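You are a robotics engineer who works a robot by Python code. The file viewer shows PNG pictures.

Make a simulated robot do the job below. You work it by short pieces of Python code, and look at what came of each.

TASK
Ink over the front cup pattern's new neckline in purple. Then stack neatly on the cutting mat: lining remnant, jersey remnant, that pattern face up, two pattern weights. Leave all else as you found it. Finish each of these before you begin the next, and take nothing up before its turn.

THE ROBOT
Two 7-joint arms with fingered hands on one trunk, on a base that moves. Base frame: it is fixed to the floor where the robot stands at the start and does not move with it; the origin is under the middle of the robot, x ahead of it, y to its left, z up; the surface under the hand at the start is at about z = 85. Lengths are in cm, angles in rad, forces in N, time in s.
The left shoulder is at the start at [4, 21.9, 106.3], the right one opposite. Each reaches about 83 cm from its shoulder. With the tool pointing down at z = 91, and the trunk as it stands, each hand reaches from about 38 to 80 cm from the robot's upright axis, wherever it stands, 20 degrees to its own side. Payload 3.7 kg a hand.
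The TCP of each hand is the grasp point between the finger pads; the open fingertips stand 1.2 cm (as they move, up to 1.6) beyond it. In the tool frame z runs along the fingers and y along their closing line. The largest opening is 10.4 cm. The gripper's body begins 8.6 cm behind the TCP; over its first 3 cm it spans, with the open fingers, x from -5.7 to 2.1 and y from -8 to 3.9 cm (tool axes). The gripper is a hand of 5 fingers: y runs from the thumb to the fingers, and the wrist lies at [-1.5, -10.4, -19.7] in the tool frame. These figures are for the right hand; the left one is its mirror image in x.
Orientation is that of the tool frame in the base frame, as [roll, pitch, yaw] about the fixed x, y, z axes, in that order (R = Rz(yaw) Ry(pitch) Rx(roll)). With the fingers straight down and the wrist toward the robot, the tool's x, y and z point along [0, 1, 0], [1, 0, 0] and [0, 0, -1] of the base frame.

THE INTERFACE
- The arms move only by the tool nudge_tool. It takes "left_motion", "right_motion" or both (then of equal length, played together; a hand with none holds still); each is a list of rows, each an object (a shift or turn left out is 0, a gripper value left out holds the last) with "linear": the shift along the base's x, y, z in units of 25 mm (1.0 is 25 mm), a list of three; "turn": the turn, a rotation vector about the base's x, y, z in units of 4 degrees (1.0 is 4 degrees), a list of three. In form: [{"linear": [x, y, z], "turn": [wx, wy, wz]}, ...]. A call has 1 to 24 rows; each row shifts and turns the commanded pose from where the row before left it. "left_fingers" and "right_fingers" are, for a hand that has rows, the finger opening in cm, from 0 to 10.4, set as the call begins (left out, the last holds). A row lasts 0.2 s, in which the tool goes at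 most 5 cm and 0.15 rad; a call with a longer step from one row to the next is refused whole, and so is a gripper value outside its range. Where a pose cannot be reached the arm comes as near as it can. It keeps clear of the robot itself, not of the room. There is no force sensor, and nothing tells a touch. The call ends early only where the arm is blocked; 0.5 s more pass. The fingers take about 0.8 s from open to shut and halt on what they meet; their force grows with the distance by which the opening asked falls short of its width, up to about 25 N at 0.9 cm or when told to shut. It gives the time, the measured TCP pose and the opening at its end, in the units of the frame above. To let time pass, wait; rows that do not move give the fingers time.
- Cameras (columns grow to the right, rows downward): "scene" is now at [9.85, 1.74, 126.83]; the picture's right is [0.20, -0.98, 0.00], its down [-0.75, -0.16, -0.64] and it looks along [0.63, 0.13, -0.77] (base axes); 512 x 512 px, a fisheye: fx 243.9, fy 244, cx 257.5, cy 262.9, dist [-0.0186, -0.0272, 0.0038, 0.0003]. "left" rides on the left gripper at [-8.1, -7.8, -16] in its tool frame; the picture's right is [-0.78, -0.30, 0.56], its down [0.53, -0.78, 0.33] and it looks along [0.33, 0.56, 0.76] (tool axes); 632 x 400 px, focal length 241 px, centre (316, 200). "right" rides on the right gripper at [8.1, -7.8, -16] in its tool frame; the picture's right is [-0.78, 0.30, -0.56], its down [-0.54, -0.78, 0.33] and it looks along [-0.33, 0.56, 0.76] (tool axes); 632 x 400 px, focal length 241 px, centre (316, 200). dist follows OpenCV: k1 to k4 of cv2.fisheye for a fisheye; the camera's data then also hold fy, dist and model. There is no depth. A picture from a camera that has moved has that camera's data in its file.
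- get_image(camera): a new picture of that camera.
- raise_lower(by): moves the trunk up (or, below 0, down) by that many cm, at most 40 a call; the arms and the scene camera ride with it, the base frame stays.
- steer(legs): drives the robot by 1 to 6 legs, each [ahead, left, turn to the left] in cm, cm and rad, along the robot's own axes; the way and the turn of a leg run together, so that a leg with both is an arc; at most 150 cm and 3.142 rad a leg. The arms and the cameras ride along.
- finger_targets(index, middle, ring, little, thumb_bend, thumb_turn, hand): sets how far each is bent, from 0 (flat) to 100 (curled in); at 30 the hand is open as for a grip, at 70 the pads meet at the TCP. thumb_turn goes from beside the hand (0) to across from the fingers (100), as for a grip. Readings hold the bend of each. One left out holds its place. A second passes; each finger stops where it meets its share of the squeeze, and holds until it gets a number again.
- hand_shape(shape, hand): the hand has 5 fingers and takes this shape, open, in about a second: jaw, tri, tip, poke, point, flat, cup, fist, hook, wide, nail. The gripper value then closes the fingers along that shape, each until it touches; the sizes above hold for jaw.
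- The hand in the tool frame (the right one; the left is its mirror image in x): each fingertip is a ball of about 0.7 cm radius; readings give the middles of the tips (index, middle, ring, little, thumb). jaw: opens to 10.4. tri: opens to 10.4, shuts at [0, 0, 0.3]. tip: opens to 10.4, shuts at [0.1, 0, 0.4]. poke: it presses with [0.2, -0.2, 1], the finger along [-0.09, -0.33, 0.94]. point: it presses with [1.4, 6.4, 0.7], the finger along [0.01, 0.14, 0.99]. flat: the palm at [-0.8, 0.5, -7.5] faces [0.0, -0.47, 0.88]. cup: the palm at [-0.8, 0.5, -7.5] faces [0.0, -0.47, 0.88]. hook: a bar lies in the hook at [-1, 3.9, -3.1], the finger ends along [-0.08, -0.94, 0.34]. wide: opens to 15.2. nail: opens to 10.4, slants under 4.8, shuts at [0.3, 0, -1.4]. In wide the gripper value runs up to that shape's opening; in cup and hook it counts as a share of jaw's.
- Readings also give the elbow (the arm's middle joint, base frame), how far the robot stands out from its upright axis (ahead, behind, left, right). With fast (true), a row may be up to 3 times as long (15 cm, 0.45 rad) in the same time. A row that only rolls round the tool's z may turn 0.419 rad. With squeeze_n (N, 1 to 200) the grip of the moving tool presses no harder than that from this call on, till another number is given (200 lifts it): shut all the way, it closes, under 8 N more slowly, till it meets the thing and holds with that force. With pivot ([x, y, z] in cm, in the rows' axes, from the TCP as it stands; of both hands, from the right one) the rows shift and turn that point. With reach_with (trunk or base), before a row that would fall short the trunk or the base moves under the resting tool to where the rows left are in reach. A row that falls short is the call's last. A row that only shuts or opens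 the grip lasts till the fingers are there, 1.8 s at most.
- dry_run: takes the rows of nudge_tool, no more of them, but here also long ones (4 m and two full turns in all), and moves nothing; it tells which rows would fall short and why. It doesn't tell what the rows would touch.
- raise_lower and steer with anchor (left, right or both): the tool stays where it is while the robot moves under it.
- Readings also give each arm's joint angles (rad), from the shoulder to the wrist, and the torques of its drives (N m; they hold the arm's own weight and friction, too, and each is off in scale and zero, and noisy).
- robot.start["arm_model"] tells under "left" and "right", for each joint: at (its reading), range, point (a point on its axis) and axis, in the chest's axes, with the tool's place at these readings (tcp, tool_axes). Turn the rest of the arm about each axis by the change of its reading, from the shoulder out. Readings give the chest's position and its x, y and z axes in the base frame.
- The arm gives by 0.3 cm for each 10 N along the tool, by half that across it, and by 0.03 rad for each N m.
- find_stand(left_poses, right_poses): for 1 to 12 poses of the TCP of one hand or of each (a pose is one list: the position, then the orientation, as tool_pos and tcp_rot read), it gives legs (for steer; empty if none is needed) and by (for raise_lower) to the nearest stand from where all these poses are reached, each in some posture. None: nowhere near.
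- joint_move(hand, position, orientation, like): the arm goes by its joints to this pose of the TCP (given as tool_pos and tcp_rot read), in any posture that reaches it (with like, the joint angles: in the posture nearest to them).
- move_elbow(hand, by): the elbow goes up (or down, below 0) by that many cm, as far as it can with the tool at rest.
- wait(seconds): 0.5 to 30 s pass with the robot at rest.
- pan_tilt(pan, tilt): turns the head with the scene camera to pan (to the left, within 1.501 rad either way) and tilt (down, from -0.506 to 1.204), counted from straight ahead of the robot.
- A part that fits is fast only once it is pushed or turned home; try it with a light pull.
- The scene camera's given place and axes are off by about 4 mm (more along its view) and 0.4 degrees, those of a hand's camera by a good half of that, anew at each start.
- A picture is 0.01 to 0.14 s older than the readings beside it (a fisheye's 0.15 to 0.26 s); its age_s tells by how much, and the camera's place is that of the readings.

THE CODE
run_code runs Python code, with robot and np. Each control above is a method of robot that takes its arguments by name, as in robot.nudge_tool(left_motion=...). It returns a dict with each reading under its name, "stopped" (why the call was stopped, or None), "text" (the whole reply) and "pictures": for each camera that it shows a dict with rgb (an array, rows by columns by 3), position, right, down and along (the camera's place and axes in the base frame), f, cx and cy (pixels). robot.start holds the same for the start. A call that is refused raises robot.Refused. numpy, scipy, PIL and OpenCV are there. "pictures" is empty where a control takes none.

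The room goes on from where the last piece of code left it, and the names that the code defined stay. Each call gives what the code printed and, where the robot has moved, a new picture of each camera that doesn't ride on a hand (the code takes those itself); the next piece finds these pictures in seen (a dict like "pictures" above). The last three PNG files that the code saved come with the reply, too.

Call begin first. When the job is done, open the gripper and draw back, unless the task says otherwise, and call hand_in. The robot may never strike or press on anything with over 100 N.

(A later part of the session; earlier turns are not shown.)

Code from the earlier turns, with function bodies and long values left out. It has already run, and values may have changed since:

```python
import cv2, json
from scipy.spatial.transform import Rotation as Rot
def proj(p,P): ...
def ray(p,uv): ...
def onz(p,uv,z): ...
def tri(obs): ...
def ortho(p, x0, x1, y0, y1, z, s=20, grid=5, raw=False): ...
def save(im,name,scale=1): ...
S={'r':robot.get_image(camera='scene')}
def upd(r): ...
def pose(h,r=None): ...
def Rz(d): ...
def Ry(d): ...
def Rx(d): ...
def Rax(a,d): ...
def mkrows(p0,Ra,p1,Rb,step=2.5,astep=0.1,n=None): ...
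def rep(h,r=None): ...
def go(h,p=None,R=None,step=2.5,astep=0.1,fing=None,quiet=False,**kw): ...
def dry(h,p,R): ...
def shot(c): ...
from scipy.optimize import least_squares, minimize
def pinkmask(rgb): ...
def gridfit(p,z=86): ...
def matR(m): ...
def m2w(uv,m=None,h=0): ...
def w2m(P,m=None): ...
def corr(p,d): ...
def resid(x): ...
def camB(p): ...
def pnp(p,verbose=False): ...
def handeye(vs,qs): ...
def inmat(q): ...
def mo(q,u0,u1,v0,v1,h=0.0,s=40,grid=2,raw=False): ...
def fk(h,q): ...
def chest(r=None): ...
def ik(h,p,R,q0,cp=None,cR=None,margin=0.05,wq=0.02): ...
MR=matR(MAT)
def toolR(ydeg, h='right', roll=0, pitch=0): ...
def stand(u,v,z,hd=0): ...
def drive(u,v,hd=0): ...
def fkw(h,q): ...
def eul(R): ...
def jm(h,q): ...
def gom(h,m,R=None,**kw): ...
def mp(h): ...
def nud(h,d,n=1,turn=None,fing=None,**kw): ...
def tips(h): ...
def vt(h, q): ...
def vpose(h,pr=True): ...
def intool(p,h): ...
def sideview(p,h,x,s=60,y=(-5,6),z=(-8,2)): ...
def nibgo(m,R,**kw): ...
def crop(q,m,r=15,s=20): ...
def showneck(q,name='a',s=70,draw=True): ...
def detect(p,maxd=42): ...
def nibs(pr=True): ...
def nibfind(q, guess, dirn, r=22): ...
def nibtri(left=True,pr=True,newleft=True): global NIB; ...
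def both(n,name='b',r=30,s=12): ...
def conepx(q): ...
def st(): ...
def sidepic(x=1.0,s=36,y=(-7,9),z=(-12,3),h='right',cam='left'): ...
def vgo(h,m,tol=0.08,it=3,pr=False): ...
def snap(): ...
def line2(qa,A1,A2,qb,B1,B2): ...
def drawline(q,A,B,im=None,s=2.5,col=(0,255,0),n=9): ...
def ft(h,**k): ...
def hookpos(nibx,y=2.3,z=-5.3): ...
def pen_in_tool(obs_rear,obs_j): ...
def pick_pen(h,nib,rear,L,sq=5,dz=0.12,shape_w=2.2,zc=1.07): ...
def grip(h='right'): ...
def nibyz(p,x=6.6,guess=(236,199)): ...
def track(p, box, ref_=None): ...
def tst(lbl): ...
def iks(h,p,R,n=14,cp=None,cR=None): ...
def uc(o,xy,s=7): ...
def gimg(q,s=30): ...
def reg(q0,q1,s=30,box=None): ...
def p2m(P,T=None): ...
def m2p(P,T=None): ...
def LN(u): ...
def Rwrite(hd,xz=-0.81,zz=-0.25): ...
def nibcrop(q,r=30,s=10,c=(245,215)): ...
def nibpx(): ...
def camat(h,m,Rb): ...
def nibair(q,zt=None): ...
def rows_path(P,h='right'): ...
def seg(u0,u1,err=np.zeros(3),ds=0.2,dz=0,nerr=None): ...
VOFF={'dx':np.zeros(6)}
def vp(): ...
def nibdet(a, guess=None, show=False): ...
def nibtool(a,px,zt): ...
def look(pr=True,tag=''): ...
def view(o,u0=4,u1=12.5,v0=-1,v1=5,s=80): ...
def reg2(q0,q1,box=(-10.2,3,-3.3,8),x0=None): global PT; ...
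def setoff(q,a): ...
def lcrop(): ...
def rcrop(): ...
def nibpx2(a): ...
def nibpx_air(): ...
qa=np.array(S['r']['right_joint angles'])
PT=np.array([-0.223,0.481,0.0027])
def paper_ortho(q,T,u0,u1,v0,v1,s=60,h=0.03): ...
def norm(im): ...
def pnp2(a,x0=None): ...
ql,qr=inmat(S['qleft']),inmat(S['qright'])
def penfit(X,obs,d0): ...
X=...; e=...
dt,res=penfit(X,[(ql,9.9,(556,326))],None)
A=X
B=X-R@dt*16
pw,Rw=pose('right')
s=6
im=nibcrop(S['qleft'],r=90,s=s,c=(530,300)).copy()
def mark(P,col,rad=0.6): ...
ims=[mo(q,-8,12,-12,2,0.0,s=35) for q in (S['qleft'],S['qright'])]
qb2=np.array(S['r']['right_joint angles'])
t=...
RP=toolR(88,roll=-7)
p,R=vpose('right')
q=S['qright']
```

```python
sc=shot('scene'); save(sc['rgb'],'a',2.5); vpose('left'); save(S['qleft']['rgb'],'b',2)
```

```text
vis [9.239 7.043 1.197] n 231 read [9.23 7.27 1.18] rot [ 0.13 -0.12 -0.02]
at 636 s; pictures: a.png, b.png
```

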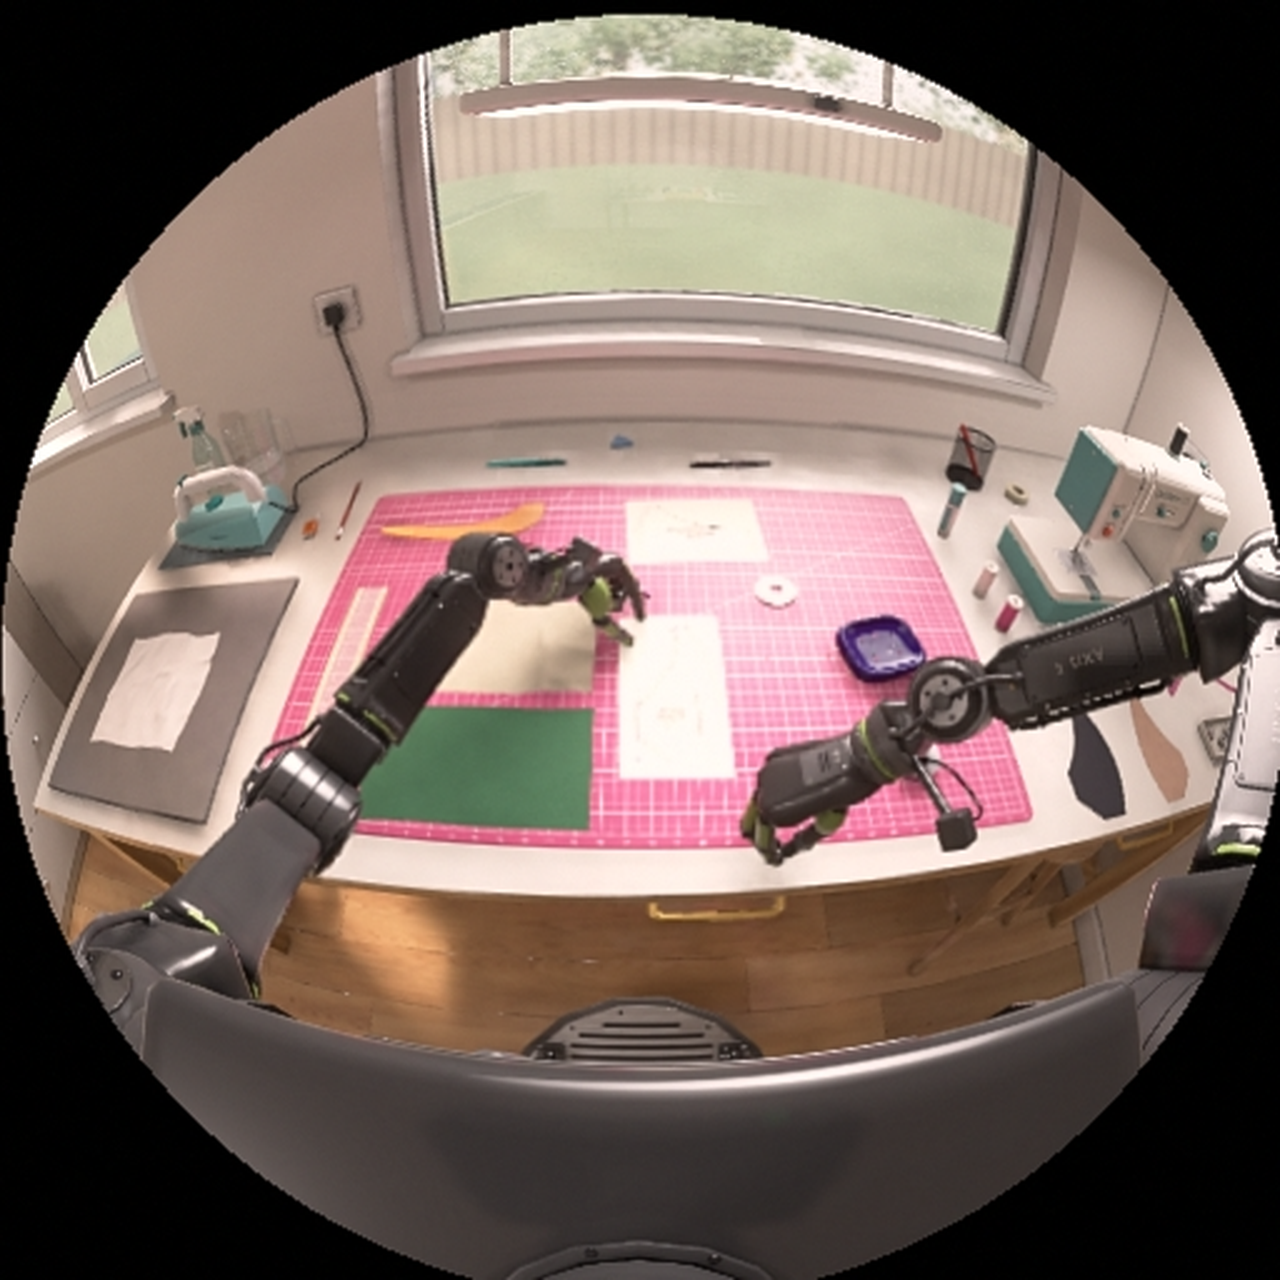

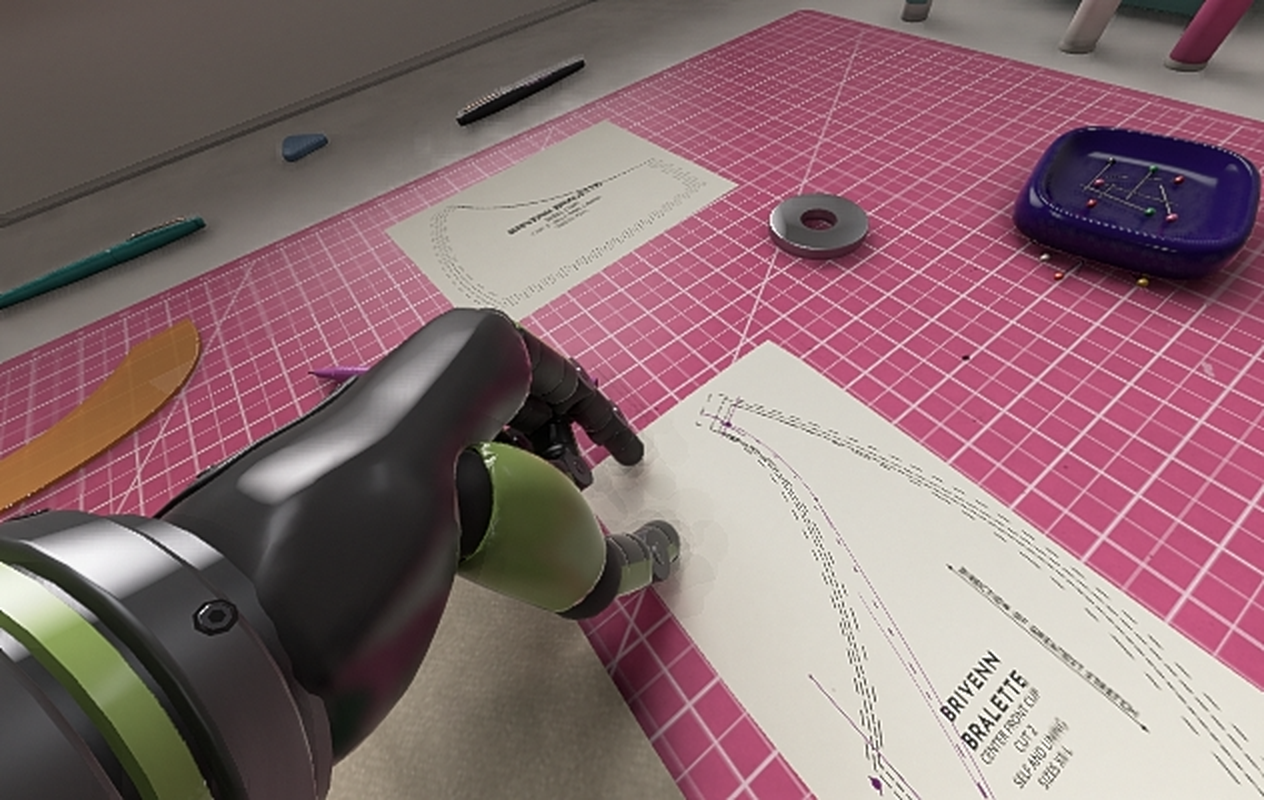

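```python
ql=inmat(S['qleft']); print(onz(ql,[154.5,186.5],0.45),onz(ql,[299,191],0.6))
save(norm(paper_ortho(S['qleft'],PT,-6,12.3,-4.3,8.3,s=60)),'c')
nud('left',[0,0,0.6],n=2); nud('left',[0,0,5],n=4)
gom('left',[14,22,8],toolR(12,'left'),step=1.5,quiet=True); rep('left'); vpose('left'); save(S['qleft']['rgb'],'a',2)
save(mo(S['qleft'],6,38,-8,24,0.5,s=32),'b')
```

```text
[26.20359548 16.50415799  0.45      ] [15.11314774  5.03394568  0.6       ]
left [73.82, 33.94, 93.49] [3.14, -0.001, 1.571] w 2.69 q [1.03, 0.323, -0.822, 1.278, 0.412, -1.431, 0.81] elb [43.17, 55.85, 105.58] stop None
vis [13.931 21.744  8.061] n 187 read [13.93 21.78  8.05] rot [-0.08  0.1   0.03]
at 641 s; pictures: scene, c.png, a.png, b.png
```

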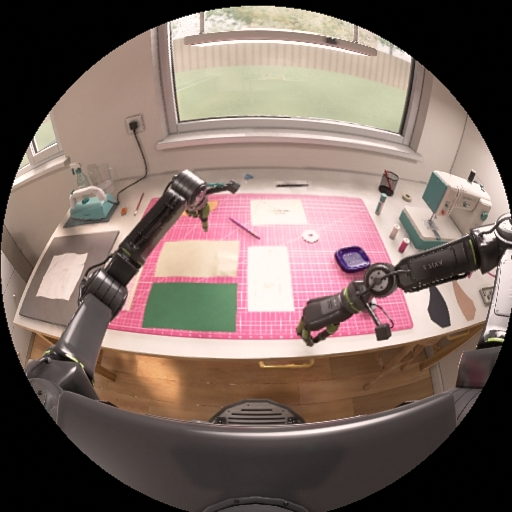

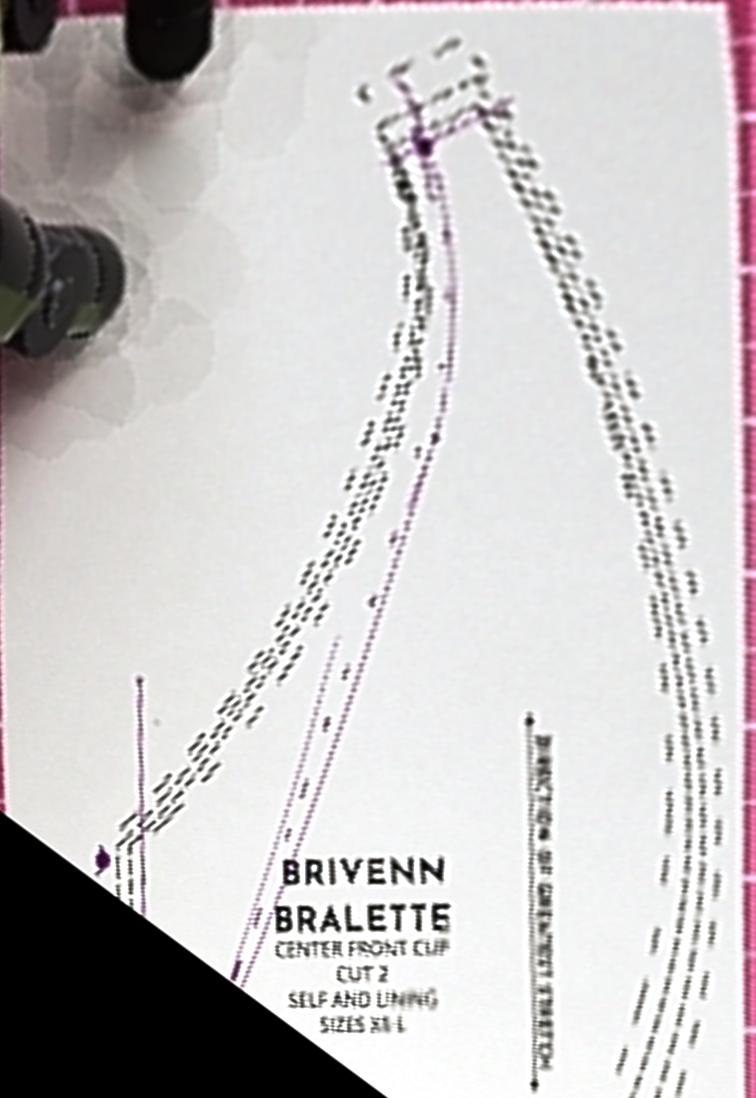

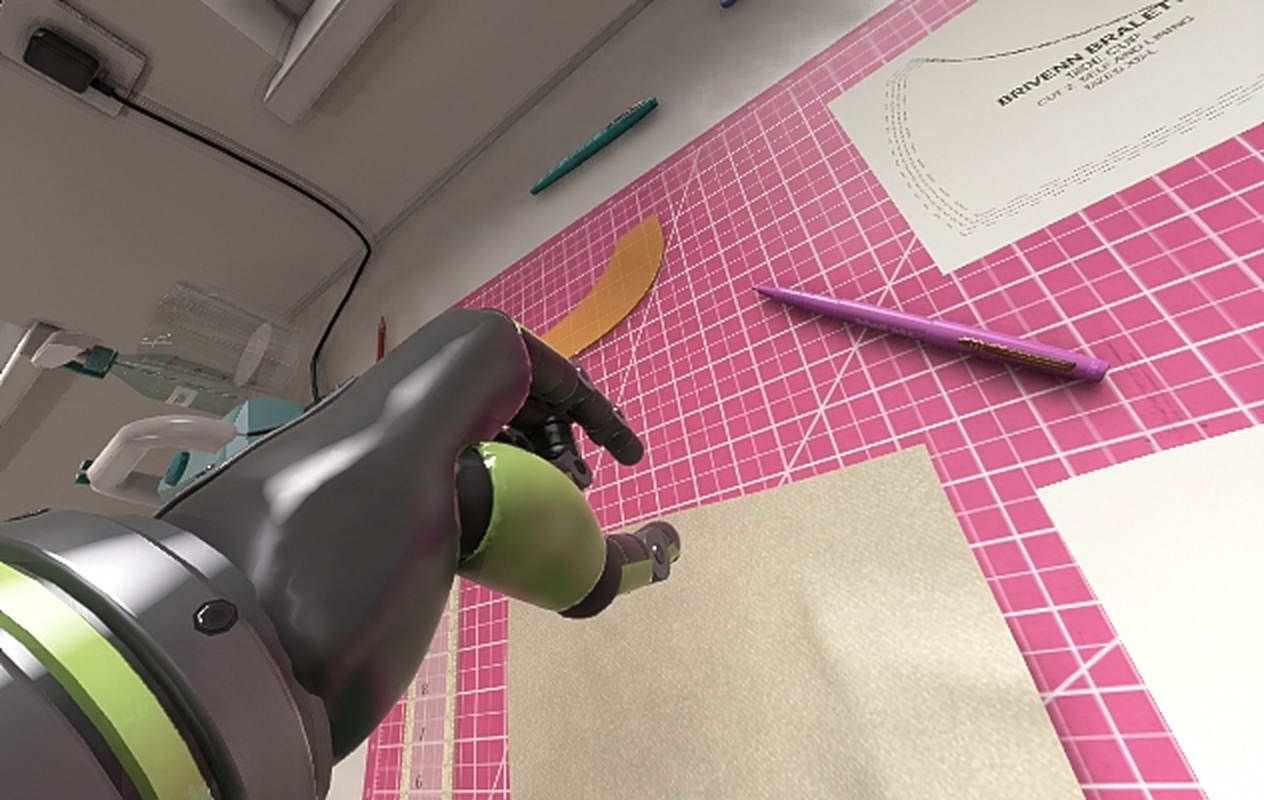

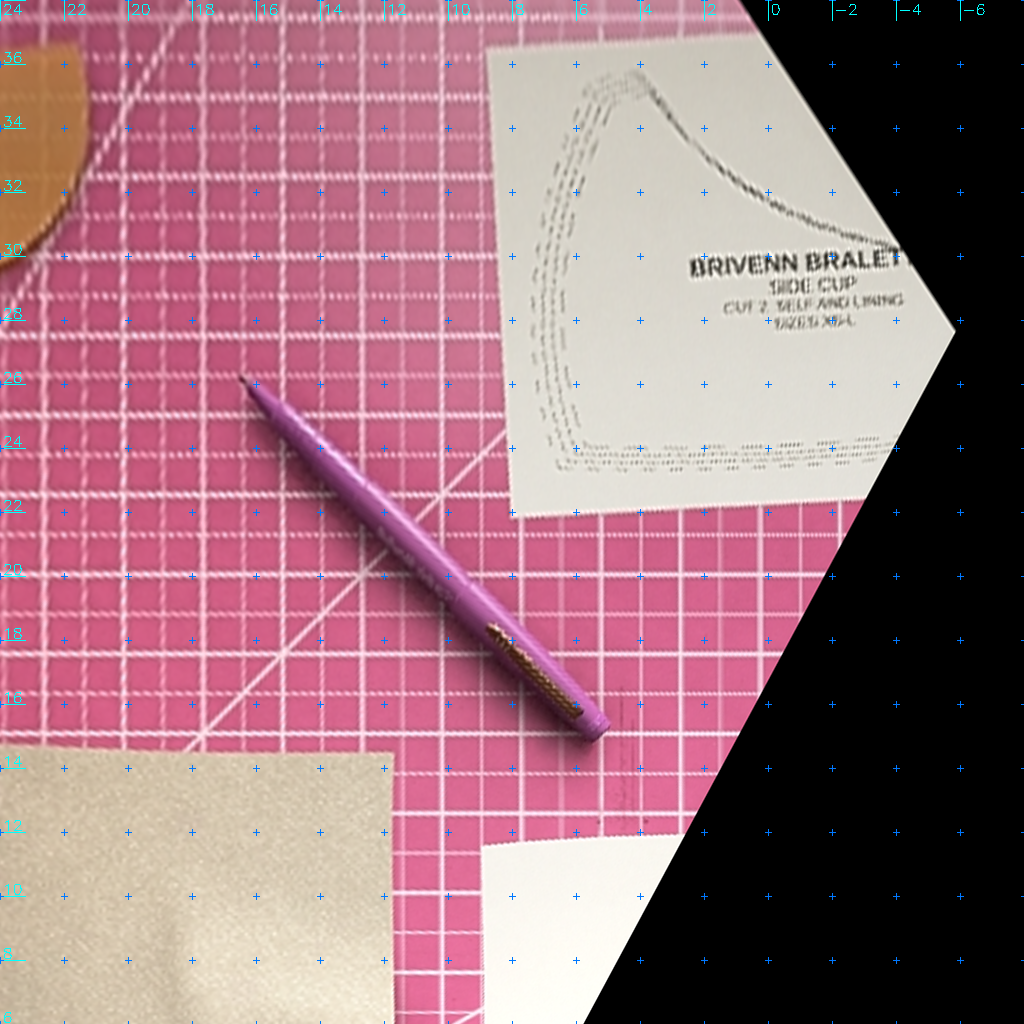

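```python
nib=np.array([26.25,16.5]); rear=np.array([15.1,5.1]); a_=(nib-rear)/np.linalg.norm(nib-rear); G=nib-6.6*a_; print(G,np.degrees(np.arctan2(a_[1],a_[0])))
cp,cR=chest()
def shifted(u,v): return cp+MR@np.array([u+51.3,v-6,0])
for bu,bv in ((-47,6),(-47,14),(-47,20),(-45,20)):
    qq,e,pts=ik('right',m2w([G[0],G[1],1]),toolR(-44.4),np.array([1,0,-0.8,1,0,-1.3,1.]),shifted(bu,bv),cR); print(bu,bv,np.round(qq,2),round(e,2),np.round(w2m(pts[3])))
from scipy.spatial.transform import Slerp
c2=shifted(-47.5,6)
for yd in (90,105,120):
    R1=toolR(yd); R2=Rwrite(195); sl=Slerp([0,1],Rot.from_matrix([R1,R2])); q0=np.array([1.7,0.8,-2.3,2.2,-0.9,0.4,1.9]); print('yd',yd,np.degrees(Rot.from_matrix(R2@R1.T).magnitude()))
    for t in np.linspace(0,1,7):
        Rt=sl(t).as_matrix(); m=np.array([-20.6,-7.3,1])+t*np.array([22,0,8.])
        q0,e,pts=ik('right',m2w(m),Rt,q0,c2,cR,wq=0.01); Rm_=MR.T@Rt
        print('  ',round(t,2),np.round(q0,2),round(e,2),'elb',np.round(w2m(pts[3])),'nib',np.round(m+Rm_@[6.6,-.6,.6],1),'cam',np.round(m+Rm_@[8.1,-7.8,-16],0))
```

```text
[21.63511836 11.78164568] 45.63518217604967
-47 6 [ 1.3  -0.35 -1.57  0.33  0.72 -1.2   1.65] 4.26 [-15.  -3.  27.]
-47 14 [ 1.36 -0.28 -1.89  0.3   1.07 -1.18  1.59] 1.58 [-13.   3.  28.]
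-47 20 [ 1.22 -0.23 -0.82  0.3   0.06 -1.27  1.36] 0.0 [-14.   7.  26.]
-45 20 [ 1.07 -0.14 -0.74  0.65 -0.05 -1.45  1.34] 0.0 [-13.   4.  21.]
yd 90 140.1450140608508
   0.0 [ 1.68  1.03 -2.32  2.32 -1.76  0.45  2.77] 0.0 elb [-25. -42.  35.] nib [-27.2  -7.9   0.4] cam [-29. -15.  17.]
   0.17 [ 1.54  1.12 -2.1   2.22 -1.29  0.51  1.89] 0.0 elb [-28. -44.  33.] nib [-22.7  -9.6   0.1] cam [-25. -20.  15.]
   0.33 [ 1.37  1.14 -1.86  2.06 -0.94  0.68  1.16] 0.0 elb [-28. -44.  31.] nib [-17.5 -10.8  -0.1] cam [-20. -23.  13.]
   0.5 [ 1.28  1.08 -1.7   1.86 -0.75  0.93  0.61] 0.0 elb [-27. -43.  30.] nib [-11.6 -11.2  -0. ] cam [-12. -26.  11.]
   0.67 [ 1.24  0.96 -1.6   1.61 -0.68  1.2   0.16] 0.0 elb [-24. -41.  28.] nib [ -5.6 -10.7   0.6] cam [ -4. -26.   9.]
   0.83 [ 1.25  0.8  -1.54  1.3  -0.68  1.49 -0.26] 0.0 elb [-21. -37.  27.] nib [ 0.3 -9.4  1.9] cam [  5. -25.   9.]
   1.0 [ 1.29  0.58 -1.52  0.91 -0.76  1.77 -0.72] 0.0 elb [-16. -32.  27.] nib [ 5.6 -7.6  3.8] cam [ 14. -22.  11.]
yd 105 128.9350491884115
   0.0 [ 1.86  0.84 -2.52  2.24 -1.19  0.37  2.13] 0.0 elb [-22. -39.  40.] nib [-26.8  -9.6   0.4] cam [-26. -17.  17.]
   0.17 [ 1.72  0.99 -2.29  2.14 -0.99  0.56  1.52] 0.0 elb [-24. -42.  36.] nib [-22.  -10.9   0.1] cam [-22. -21.  15.]
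   0.33 [ 1.59  1.03 -2.08  2.   -0.81  0.75  0.97] 0.0 elb [-25. -42.  34.] nib [-16.7 -11.6  -0. ] cam [-17. -24.  13.]
   0.5 [ 1.48  1.   -1.93  1.82 -0.68  0.96  0.49] 0.0 elb [-25. -42.  33.] nib [-10.9 -11.6   0.1] cam [-10. -26.  11.]
   0.67 [ 1.41  0.92 -1.82  1.58 -0.61  1.2   0.06] 0.0 elb [-23. -40.  31.] nib [ -5.1 -10.8   0.8] cam [ -2. -26.  10.]
   0.83 [ 1.38  0.78 -1.74  1.29 -0.6   1.46 -0.34] 0.0 elb [-20. -37.  30.] nib [ 0.5 -9.4  2. ] cam [  6. -25.  10.]
   1.0 [ 1.36  0.58 -1.69  0.91 -0.64  1.73 -0.77] 0.0 elb [-16. -32.  29.] nib [ 5.6 -7.6  3.8] cam [ 14. -22.  11.]
yd 120 118.16015080548262
   0.0 [ 1.8   0.81 -2.41  2.16 -1.02  0.58  1.8 ] 0.0 elb [-20. -38.  39.] nib [-26.  -11.1   0.4] cam [-24. -18.  17.]
   0.17 [ 1.71  0.92 -2.24  2.08 -0.93  0.72  1.34] 0.0 elb [-23. -40.  37.] nib [-21.1 -12.    0.2] cam [-20. -21.  16.]
   0.33 [ 1.62  0.96 -2.1   1.95 -0.81  0.87  0.88] 0.0 elb [-23. -41.  35.] nib [-15.7 -12.3   0. ] cam [-14. -24.  14.]
   0.5 [ 1.53  0.95 -1.96  1.78 -0.71  1.04  0.44] 0.0 elb [-23. -41.  33.] nib [-10.2 -11.9   0.3] cam [ -8. -25.  12.]
   0.67 [ 1.46  0.88 -1.85  1.56 -0.64  1.24  0.03] 0.0 elb [-22. -39.  32.] nib [ -4.6 -10.9   0.9] cam [ -1. -26.  11.]
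   0.83 [ 1.4   0.76 -1.77  1.29 -0.61  1.47 -0.37] 0.0 elb [-19. -36.  30.] nib [ 0.7 -9.4  2.1] cam [  7. -24.  10.]
   1.0 [ 1.37  0.58 -1.71  0.91 -0.62  1.72 -0.78] 0.0 elb [-16. -32.  29.] nib [ 5.6 -7.6  3.8] cam [ 14. -22.  11.]
at 641 s; pictures: none, as the robot has not moved
```

```python
gom('left',[-3,27,14],toolR(-30,'left'),step=2.5,quiet=True)
gom('right',[-12,-7,14],toolR(88),step=2.5,quiet=True); rep('right')
qq,e,pts=ik('right',m2w([-8,-7,15]),toolR(40),np.array([1.2,0.7,-1.3,1.9,1.2,-1.1,0.0])); print(np.round(qq,2),e)
qc=np.array(S['r']['right_joint angles'])
for t in np.linspace(0,1,6):
    pw,Rw,pts=fkw('right',qc+(qq-qc)*t); print(np.round(w2m(pw),1),np.round(w2m(pw+Rw@[8.1,-7.8,-16]),1))
c2=shifted(-44.5,21); q0=np.array([1.07,-0.14,-0.74,0.65,-0.05,-1.45,1.34])
for m,yd in (([21.6,11.8,1],-44),([15,4,2.6],-15),([8,-5,2.6],15),([0,-7,2.6],45),([-8,-7,2.6],75),([-15,-7,2.6],95),([-20.6,-7,1],108)):
    q0,e,pts=ik('right',m2w(m),toolR(yd),q0,c2,cR); print(m,yd,np.round(q0,2),round(e,2),np.round(w2m(pts[3])))
```

```text
right [42.62, 11.18, 99.4] [-3.141, 0.003, 2.899] w 0.0 q [2.033, 0.906, -2.192, 2.009, -0.925, 0.721, 2.313] elb [20.11, -17.61, 128.58] stop None
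[ 1.23  0.95 -1.17  2.17  1.17 -1.2   0.5 ] 2.1732945602184738e-05
[-12.1  -7.1  14. ] [-20.5 -14.6  30. ]
[-9.4  3.  21.4] [-20.5 -10.2  30.6]
[-3.8  5.2 27.3] [-19.1  -6.   32. ]
[ 0.8  1.9 26.9] [-16.9  -3.8  32.8]
[-0.2 -2.9 21. ] [-16.3  -3.8  32. ]
[-8. -7. 15.] [-19.2  -5.8  31. ]
[21.6, 11.8, 1] -44 [ 1.03 -0.09 -0.74  0.75 -0.05 -1.49  1.33] 0.0 [-12.   3.  20.]
[15, 4, 2.6] -15 [ 0.76  0.37 -0.7   1.53  0.24 -1.49  0.86] 0.0 [-18. -11.  14.]
[8, -5, 2.6] 15 [ 0.52  0.77 -0.5   1.79  0.75 -1.23  0.28] 0.0 [-27. -22.  15.]
[0, -7, 2.6] 45 [ 0.32  1.02 -0.39  1.9   1.27 -1.1  -0.33] 0.0 [-33. -28.  19.]
[-8, -7, 2.6] 75 [ 0.16  1.14 -0.29  1.97  1.62 -1.2  -0.91] 0.0 [-36. -29.  21.]
[-15, -7, 2.6] 95 [-0.03  1.26 -0.22  2.08  1.78 -1.25 -1.22] 0.0 [-38. -31.  25.]
[-20.6, -7, 1] 108 [-0.24  1.38 -0.18  2.17  1.82 -1.19 -1.44] 0.0 [-40. -32.  28.]
at 646 s; pictures: scene
```

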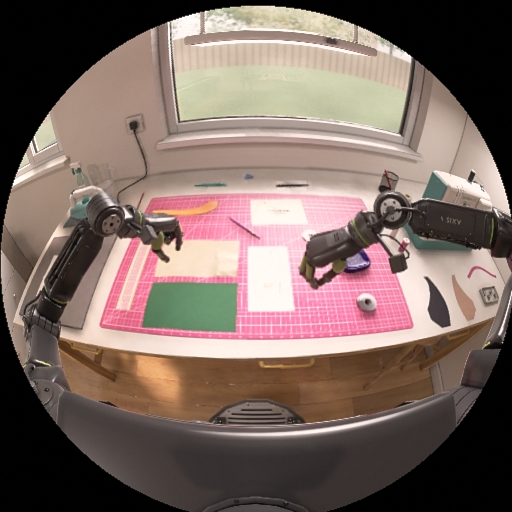

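```python
for t in (0.5,1.0): jm('right',qc+(qq-qc)*t)
upd(robot.hand_shape(shape='tri',hand='right'))
gom('left',[-6,27,16],toolR(-30,'left'),step=2.5,quiet=True)
drive(-44.8,21); rep('left'); rep('right')
gom('right',[14,6,10],toolR(-30),step=2.5,fing=2.2,squeeze_n=200,quiet=True); rep('right')
p,R=vpose('right'); print(S['qright']['res']); save(S['qright']['rgb'],'a',2); save(mo(S['qright'],12,30,2,20,0.53,s=50),'b')
```

```text
right [55.61, 19.7, 113.34] [2.315, 0.063, 2.293] w 0.0 q [1.606, 0.935, -1.646, 2.096, 0.194, -0.244, 1.325] elb [21.22, -18.5, 120.99] stop None
right [46.52, 10.36, 100.42] [3.14, 0.001, 2.062] w 0.0 q [1.227, 0.956, -1.168, 2.178, 1.171, -1.204, 0.503] elb [20.09, -18.76, 114.21] stop None
stop None at [-44.9  20.9   0. ] 0.2502421348245493 [16.33, 45.33, 120.27]
left [64.59, 56.56, 101.39] [-3.14, -0.004, 0.845] w 2.69 q [0.824, 0.944, -0.604, 2.126, 1.119, -1.445, 0.354] elb [44.41, 87.6, 108.0] stop None
right [55.69, 23.76, 100.44] [3.14, 0.002, 2.062] w 10.31 q [1.227, 0.955, -1.168, 2.176, 1.169, -1.204, 0.504] elb [29.14, -4.89, 114.28] stop None
right [70.53, 18.41, 95.26] [-3.14, 0.002, 0.846] w 2.2 q [1.236, 0.483, -1.243, 1.559, 0.621, -1.669, 1.442] elb [40.06, 4.61, 111.23] stop None
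vis [13.899  5.918  9.9  ] n 254 read [13.89  5.91  9.82] rot [0.04 0.07 0.05]
0.05302773262246774
at 657 s; pictures: scene, a.png, b.png
```

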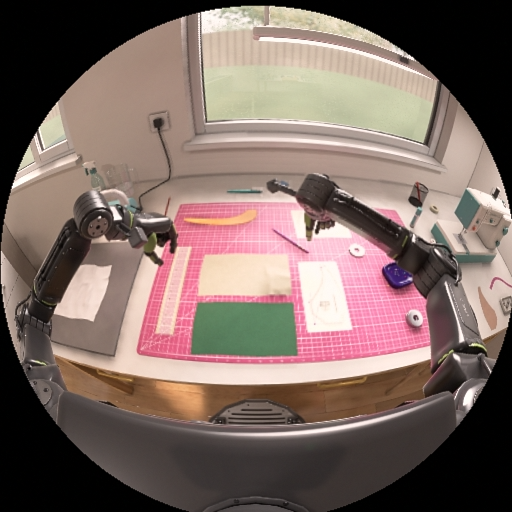

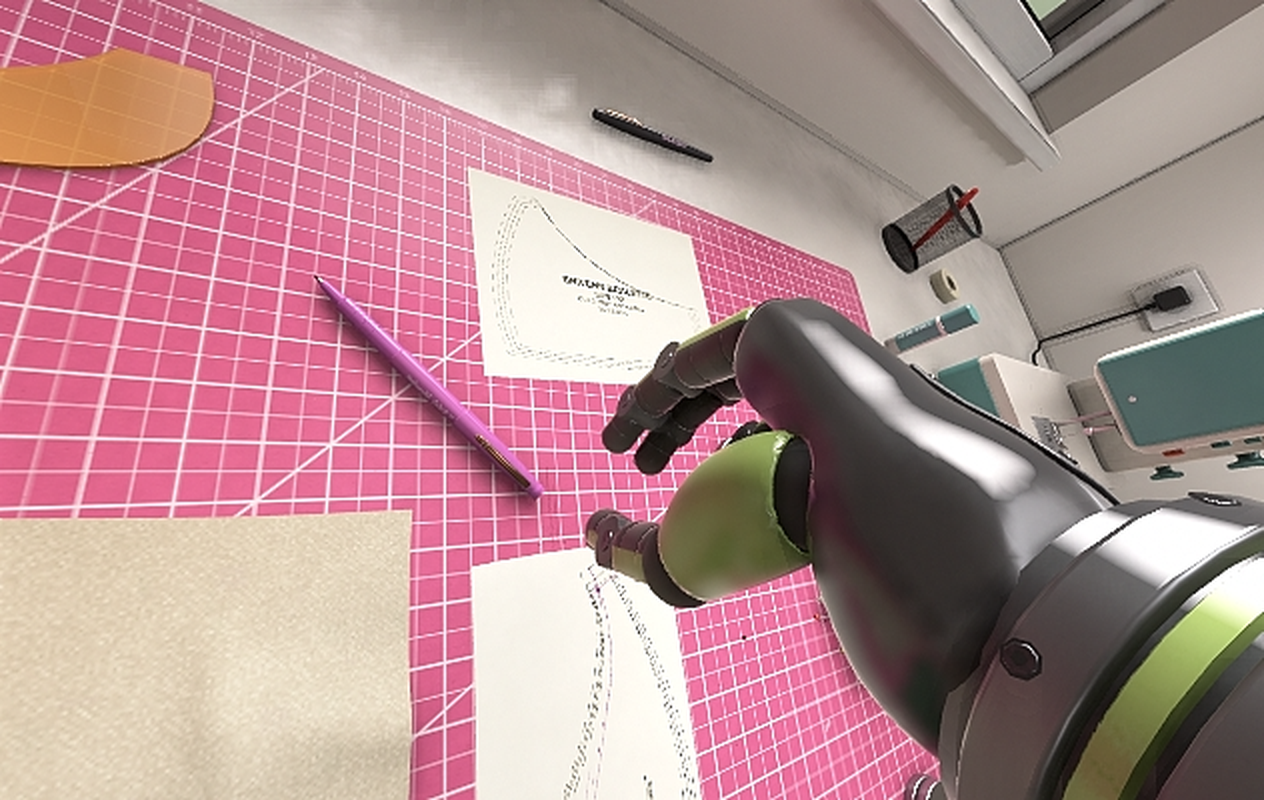

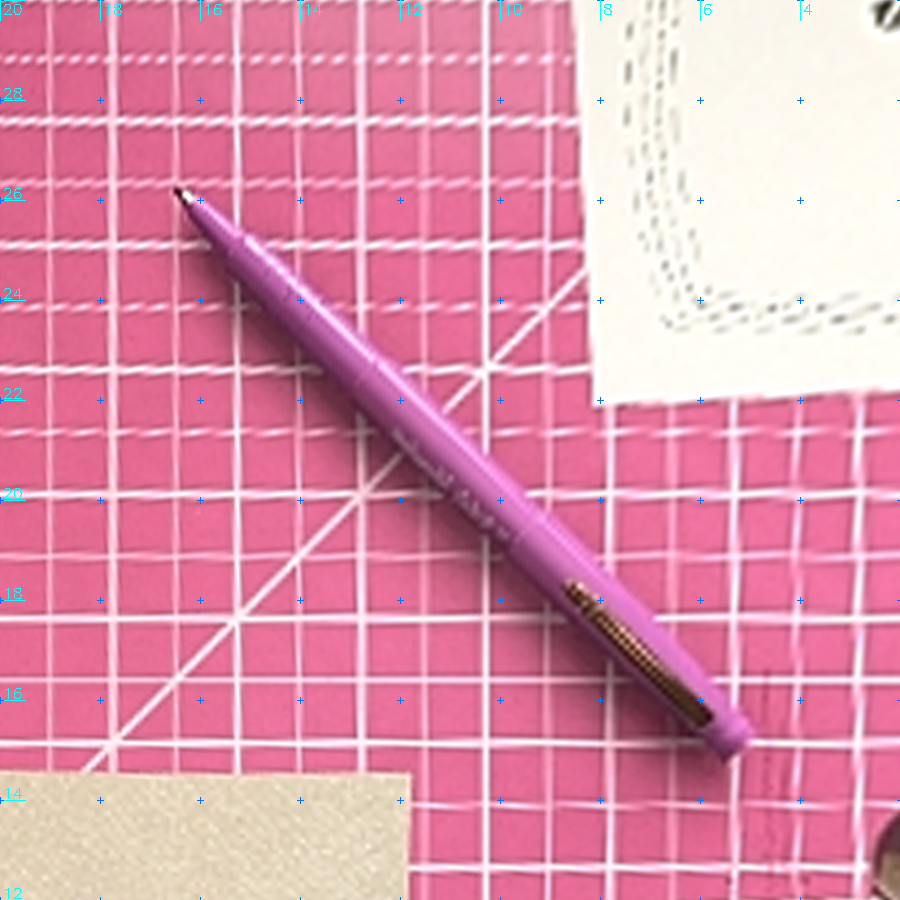

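```python
nib=np.array([26.25,16.5]); rear=np.array([15.1,5.2])
G,RP=pick_pen('right',nib,rear,7.7)
ims=[rcrop()]
p,R=vpose('right',False)
if np.linalg.norm(p[:2]-G)<0.25 and p[2]<1.2:
    nud('right',[0,0,0],n=1,fing=0,squeeze_n=5); nud('right',[0,0,0],n=3); print(grip())
    nud('right',[0,0,1.0],n=4); print(grip()); ims.append(rcrop())
p,R=vpose('right'); save(np.hstack(ims),'b',2); save(S['qright']['rgb'],'a',2)
```

```text
yd -44.61718311631816 [20.84177749 11.01902114]
vis [20.8   11.015  1.372] n 194 read [20.79 11.09  1.43] rot [-0.12 -0.04 -0.05]
vis [20.759 10.974  1.029] n 194 read [20.72 11.06  1.02] rot [-0.08 -0.   -0.03]
right [78.27, 22.05, 86.46] [-3.139, -0.004, 0.584] w 2.27 q [1.208, 0.065, -1.306, 0.813, 0.499, -1.461, 1.571] elb [44.71, 16.76, 109.72] stop None
(0.25, [[0.95, 0.8, 0.39], [-0.79, 0.79, 0.48], [-0.01, -1.26, 0.41]])
(0.24, [[0.95, 0.8, 0.39], [-0.79, 0.79, 0.48], [-0.01, -1.26, 0.41]])
vis [20.752 10.942  1.842] n 202 read [20.89 11.01  1.82] rot [-0.07  0.06  0.02]
at 666 s; pictures: scene, b.png, a.png
```

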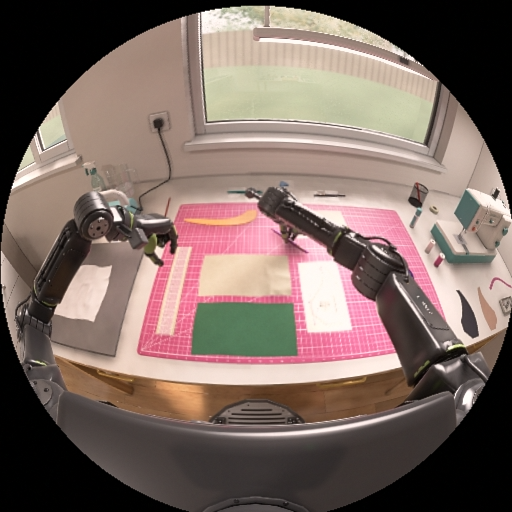

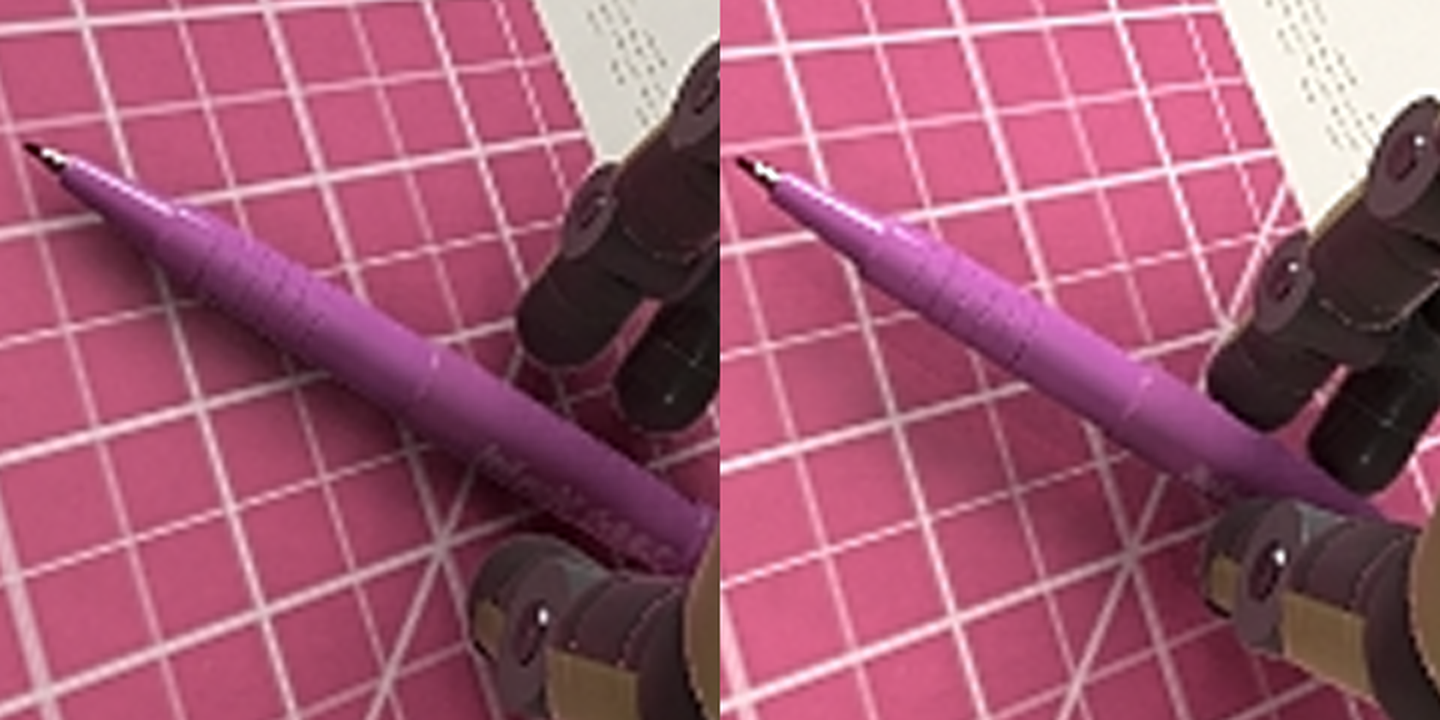

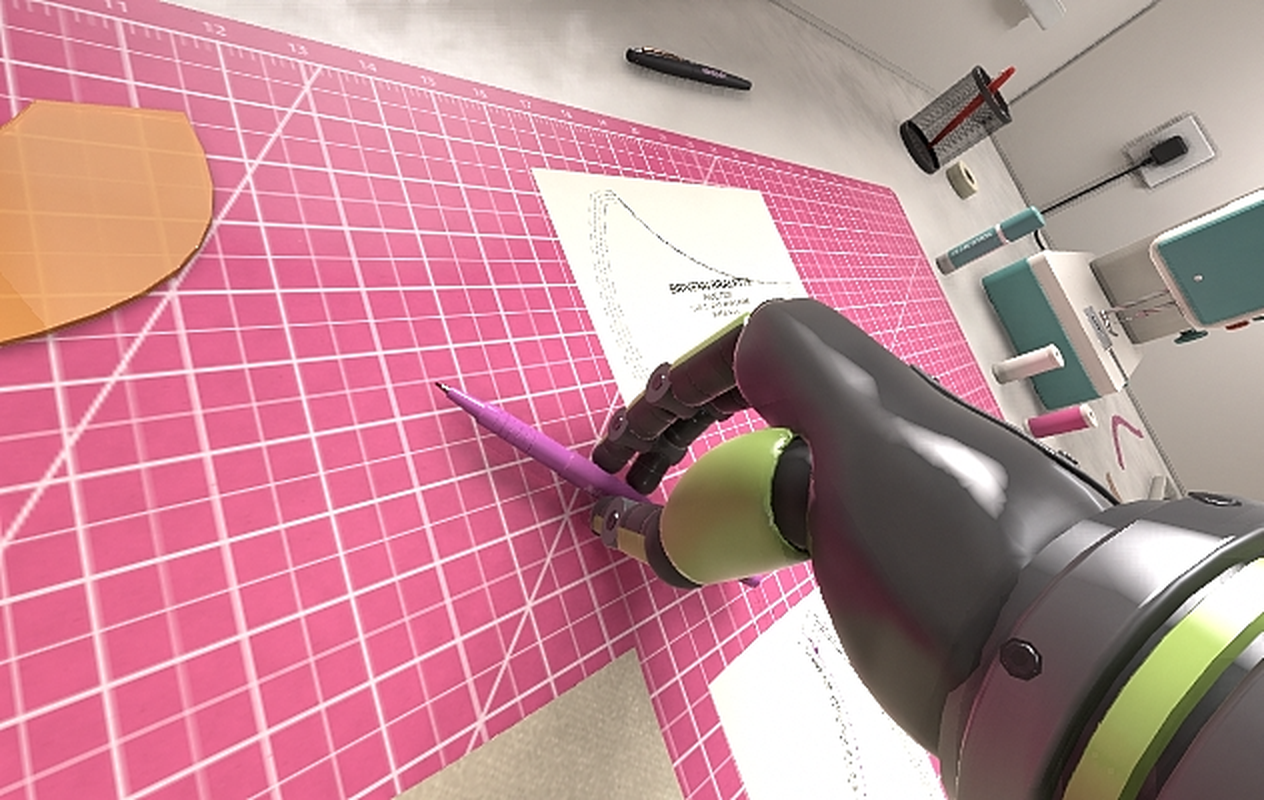

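```python
ims=[]
for m,yd in (([16,2,2.1],-20),([8,-6,2.3],10),([0,-7.5,2.3],45),([-8,-7.5,2.3],78),([-15,-7,2.3],100),([-19.6,-6,2.0],108)):
    r=gom('right',m,toolR(yd),step=1.0,astep=0.06,quiet=True); rep('right'); ims.append(rcrop())
    tp=S['r']['right_fingertips']
    if r['stopped'] or tp[0][1]-tp[4][1]<1.7: break
save(np.vstack([np.hstack((ims+[ims[0]*0]*6)[:3]),np.hstack((ims+[ims[0]*0]*6)[3:6])]),'b')
p,R=vpose('right'); save(S['qright']['rgb'],'a',2); save(mo(S['qright'],-29,-9,-13,1,p[2]-0.55,s=50,grid=1),'c')
```

```text
right [71.56, 14.07, 87.96] [3.14, 0.001, 1.019] w 0.24 q [1.136, 0.586, -1.309, 1.47, 0.595, -1.319, 1.278] elb [36.74, 2.58, 109.33] stop None
right [62.5, 8.04, 87.39] [-3.138, -0.002, 1.531] w 0.19 q [1.049, 1.03, -1.309, 1.77, 0.86, -0.913, 0.73] elb [25.84, -5.75, 111.84] stop None
right [54.03, 8.21, 87.68] [-3.137, 0.004, 2.151] w 0.19 q [1.042, 1.271, -1.368, 1.868, 1.489, -0.696, -0.26] elb [19.22, -8.03, 115.04] stop None
right [46.44, 9.81, 87.85] [3.138, -0.002, 2.729] w 0.27 q [0.963, 1.361, -1.312, 1.906, 1.929, -0.901, -1.082] elb [16.55, -8.75, 116.27] stop None
right [39.57, 11.62, 87.59] [3.134, 0.0, 3.109] w 0.33 q [0.909, 1.429, -1.311, 2.025, 1.988, -1.047, -1.4] elb [14.65, -8.48, 116.98] stop None
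right [35.47, 13.56, 87.63] [-3.131, -0.006, -3.033] w 0.33 q [0.873, 1.477, -1.325, 2.161, 1.93, -1.059, -1.433] elb [13.2, -8.5, 117.86] stop None
vis [-19.7    -6.025   2.159] n 62 read [-19.43  -6.02   2.2 ] rot [ 0.29 -0.08  0.01]
at 680 s; pictures: scene, b.png, a.png, c.png
```

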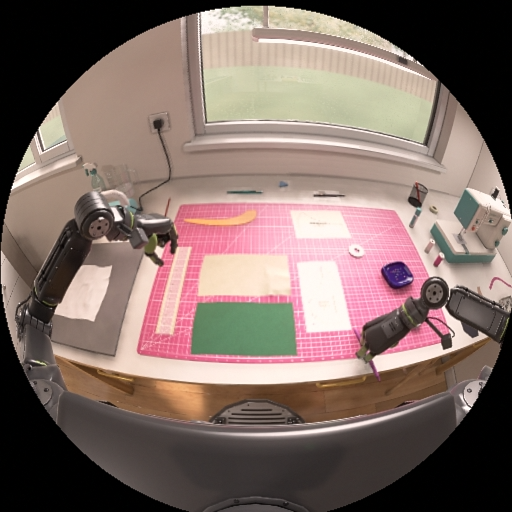

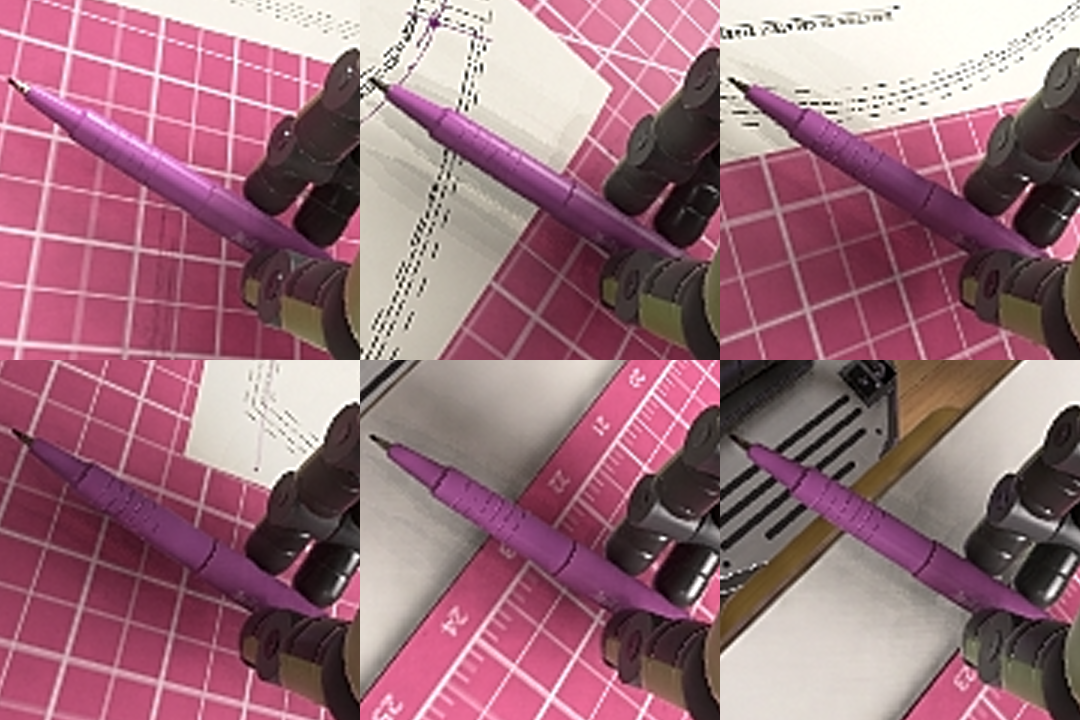

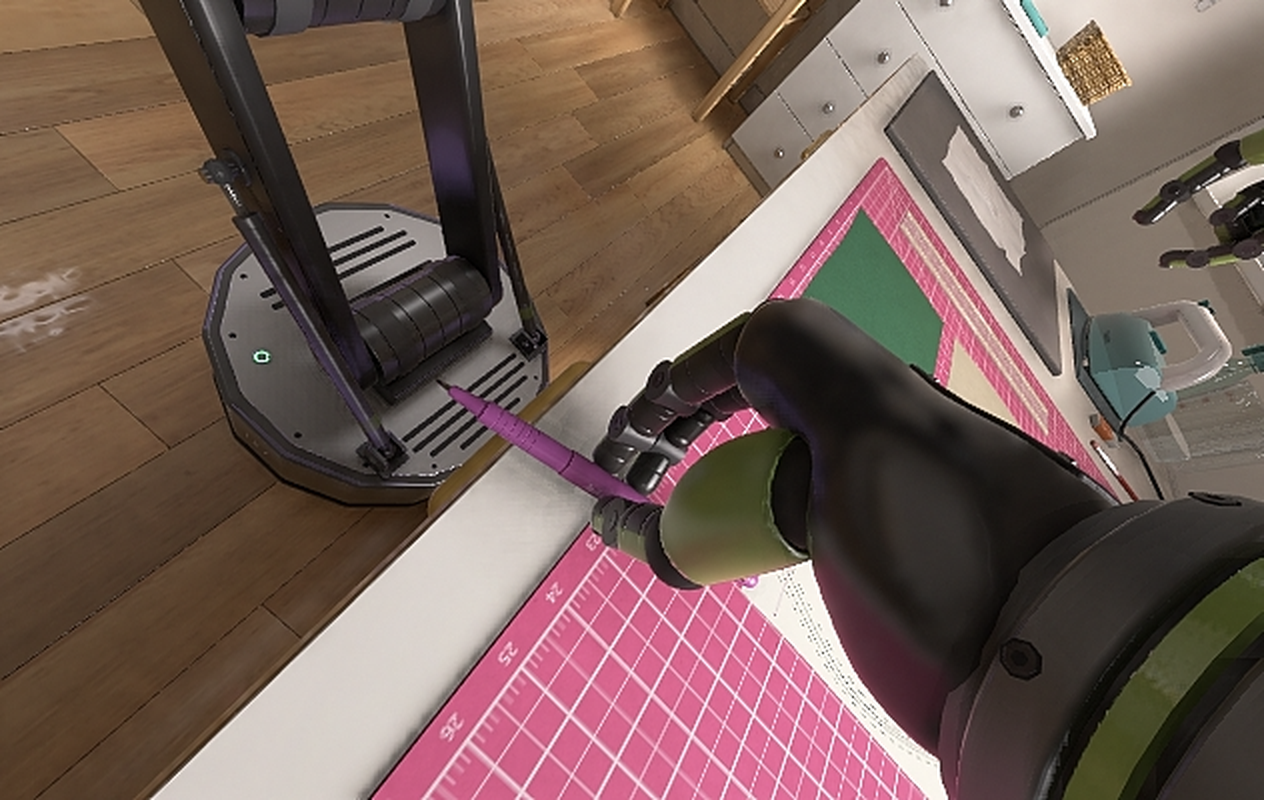

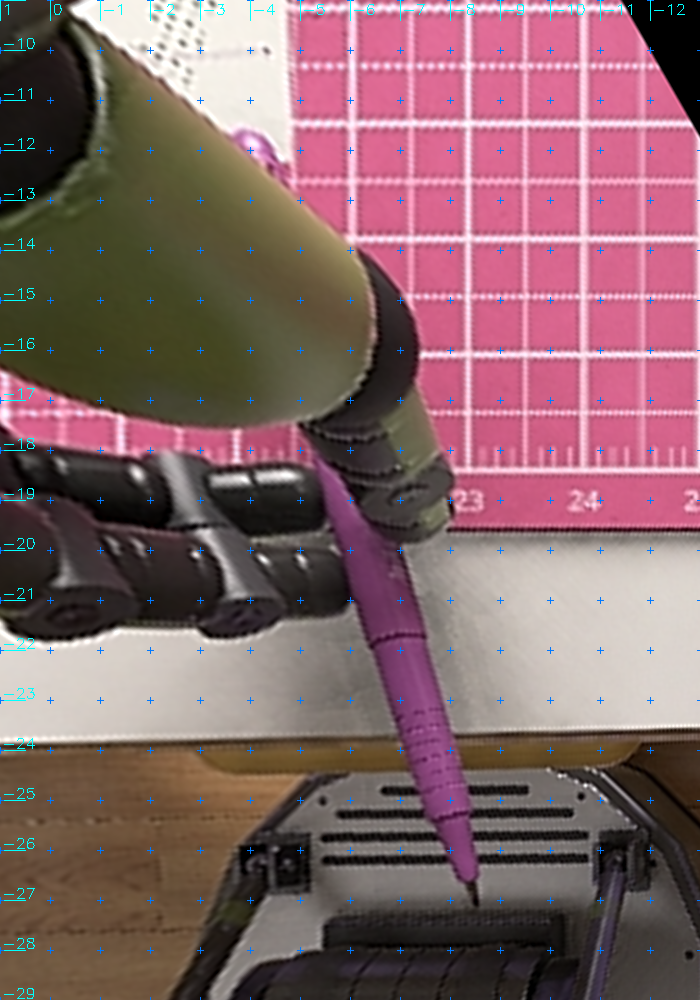

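```python
nud('right',[0.45,-1.5,-0.65],n=4); p,R=vpose('right')
nud('right',[0,0,1.04-p[2]],n=3); p,R=vpose('right'); print(grip())
nud('right',[0,0,0],n=4,fing=2.2); print(grip()); ims=[rcrop()]
nud('right',[0,0,3],n=4); upd(robot.wait(seconds=1)); p,R=vpose('right')
save(S['qright']['rgb'],'a',2); save(mo(S['qright'],-29,-9,-13,1,0.53,s=50,grid=1),'c')
```

```text
vis [-19.323  -7.496   1.526] n 71 read [-19.1   -7.45   1.49] rot [ 0.25 -0.   -0.04]
vis [-19.316  -7.519   1.084] n 71 read [-19.08  -7.46   1.11] rot [ 0.31  0.02 -0.04]
(0.33, [[0.95, 0.8, 0.39], [-0.79, 0.79, 0.48], [-0.17, -1.31, 0.31]])
(2.34, [[0.88, 1.87, 0.33], [-0.92, 1.89, 0.41], [-0.06, -2.04, 0.33]])
vis [-19.371  -7.484   4.121] n 79 read [-19.25  -7.6    4.2 ] rot [ 0.2  -0.08 -0.03]
at 687 s; pictures: scene, a.png, c.png
```

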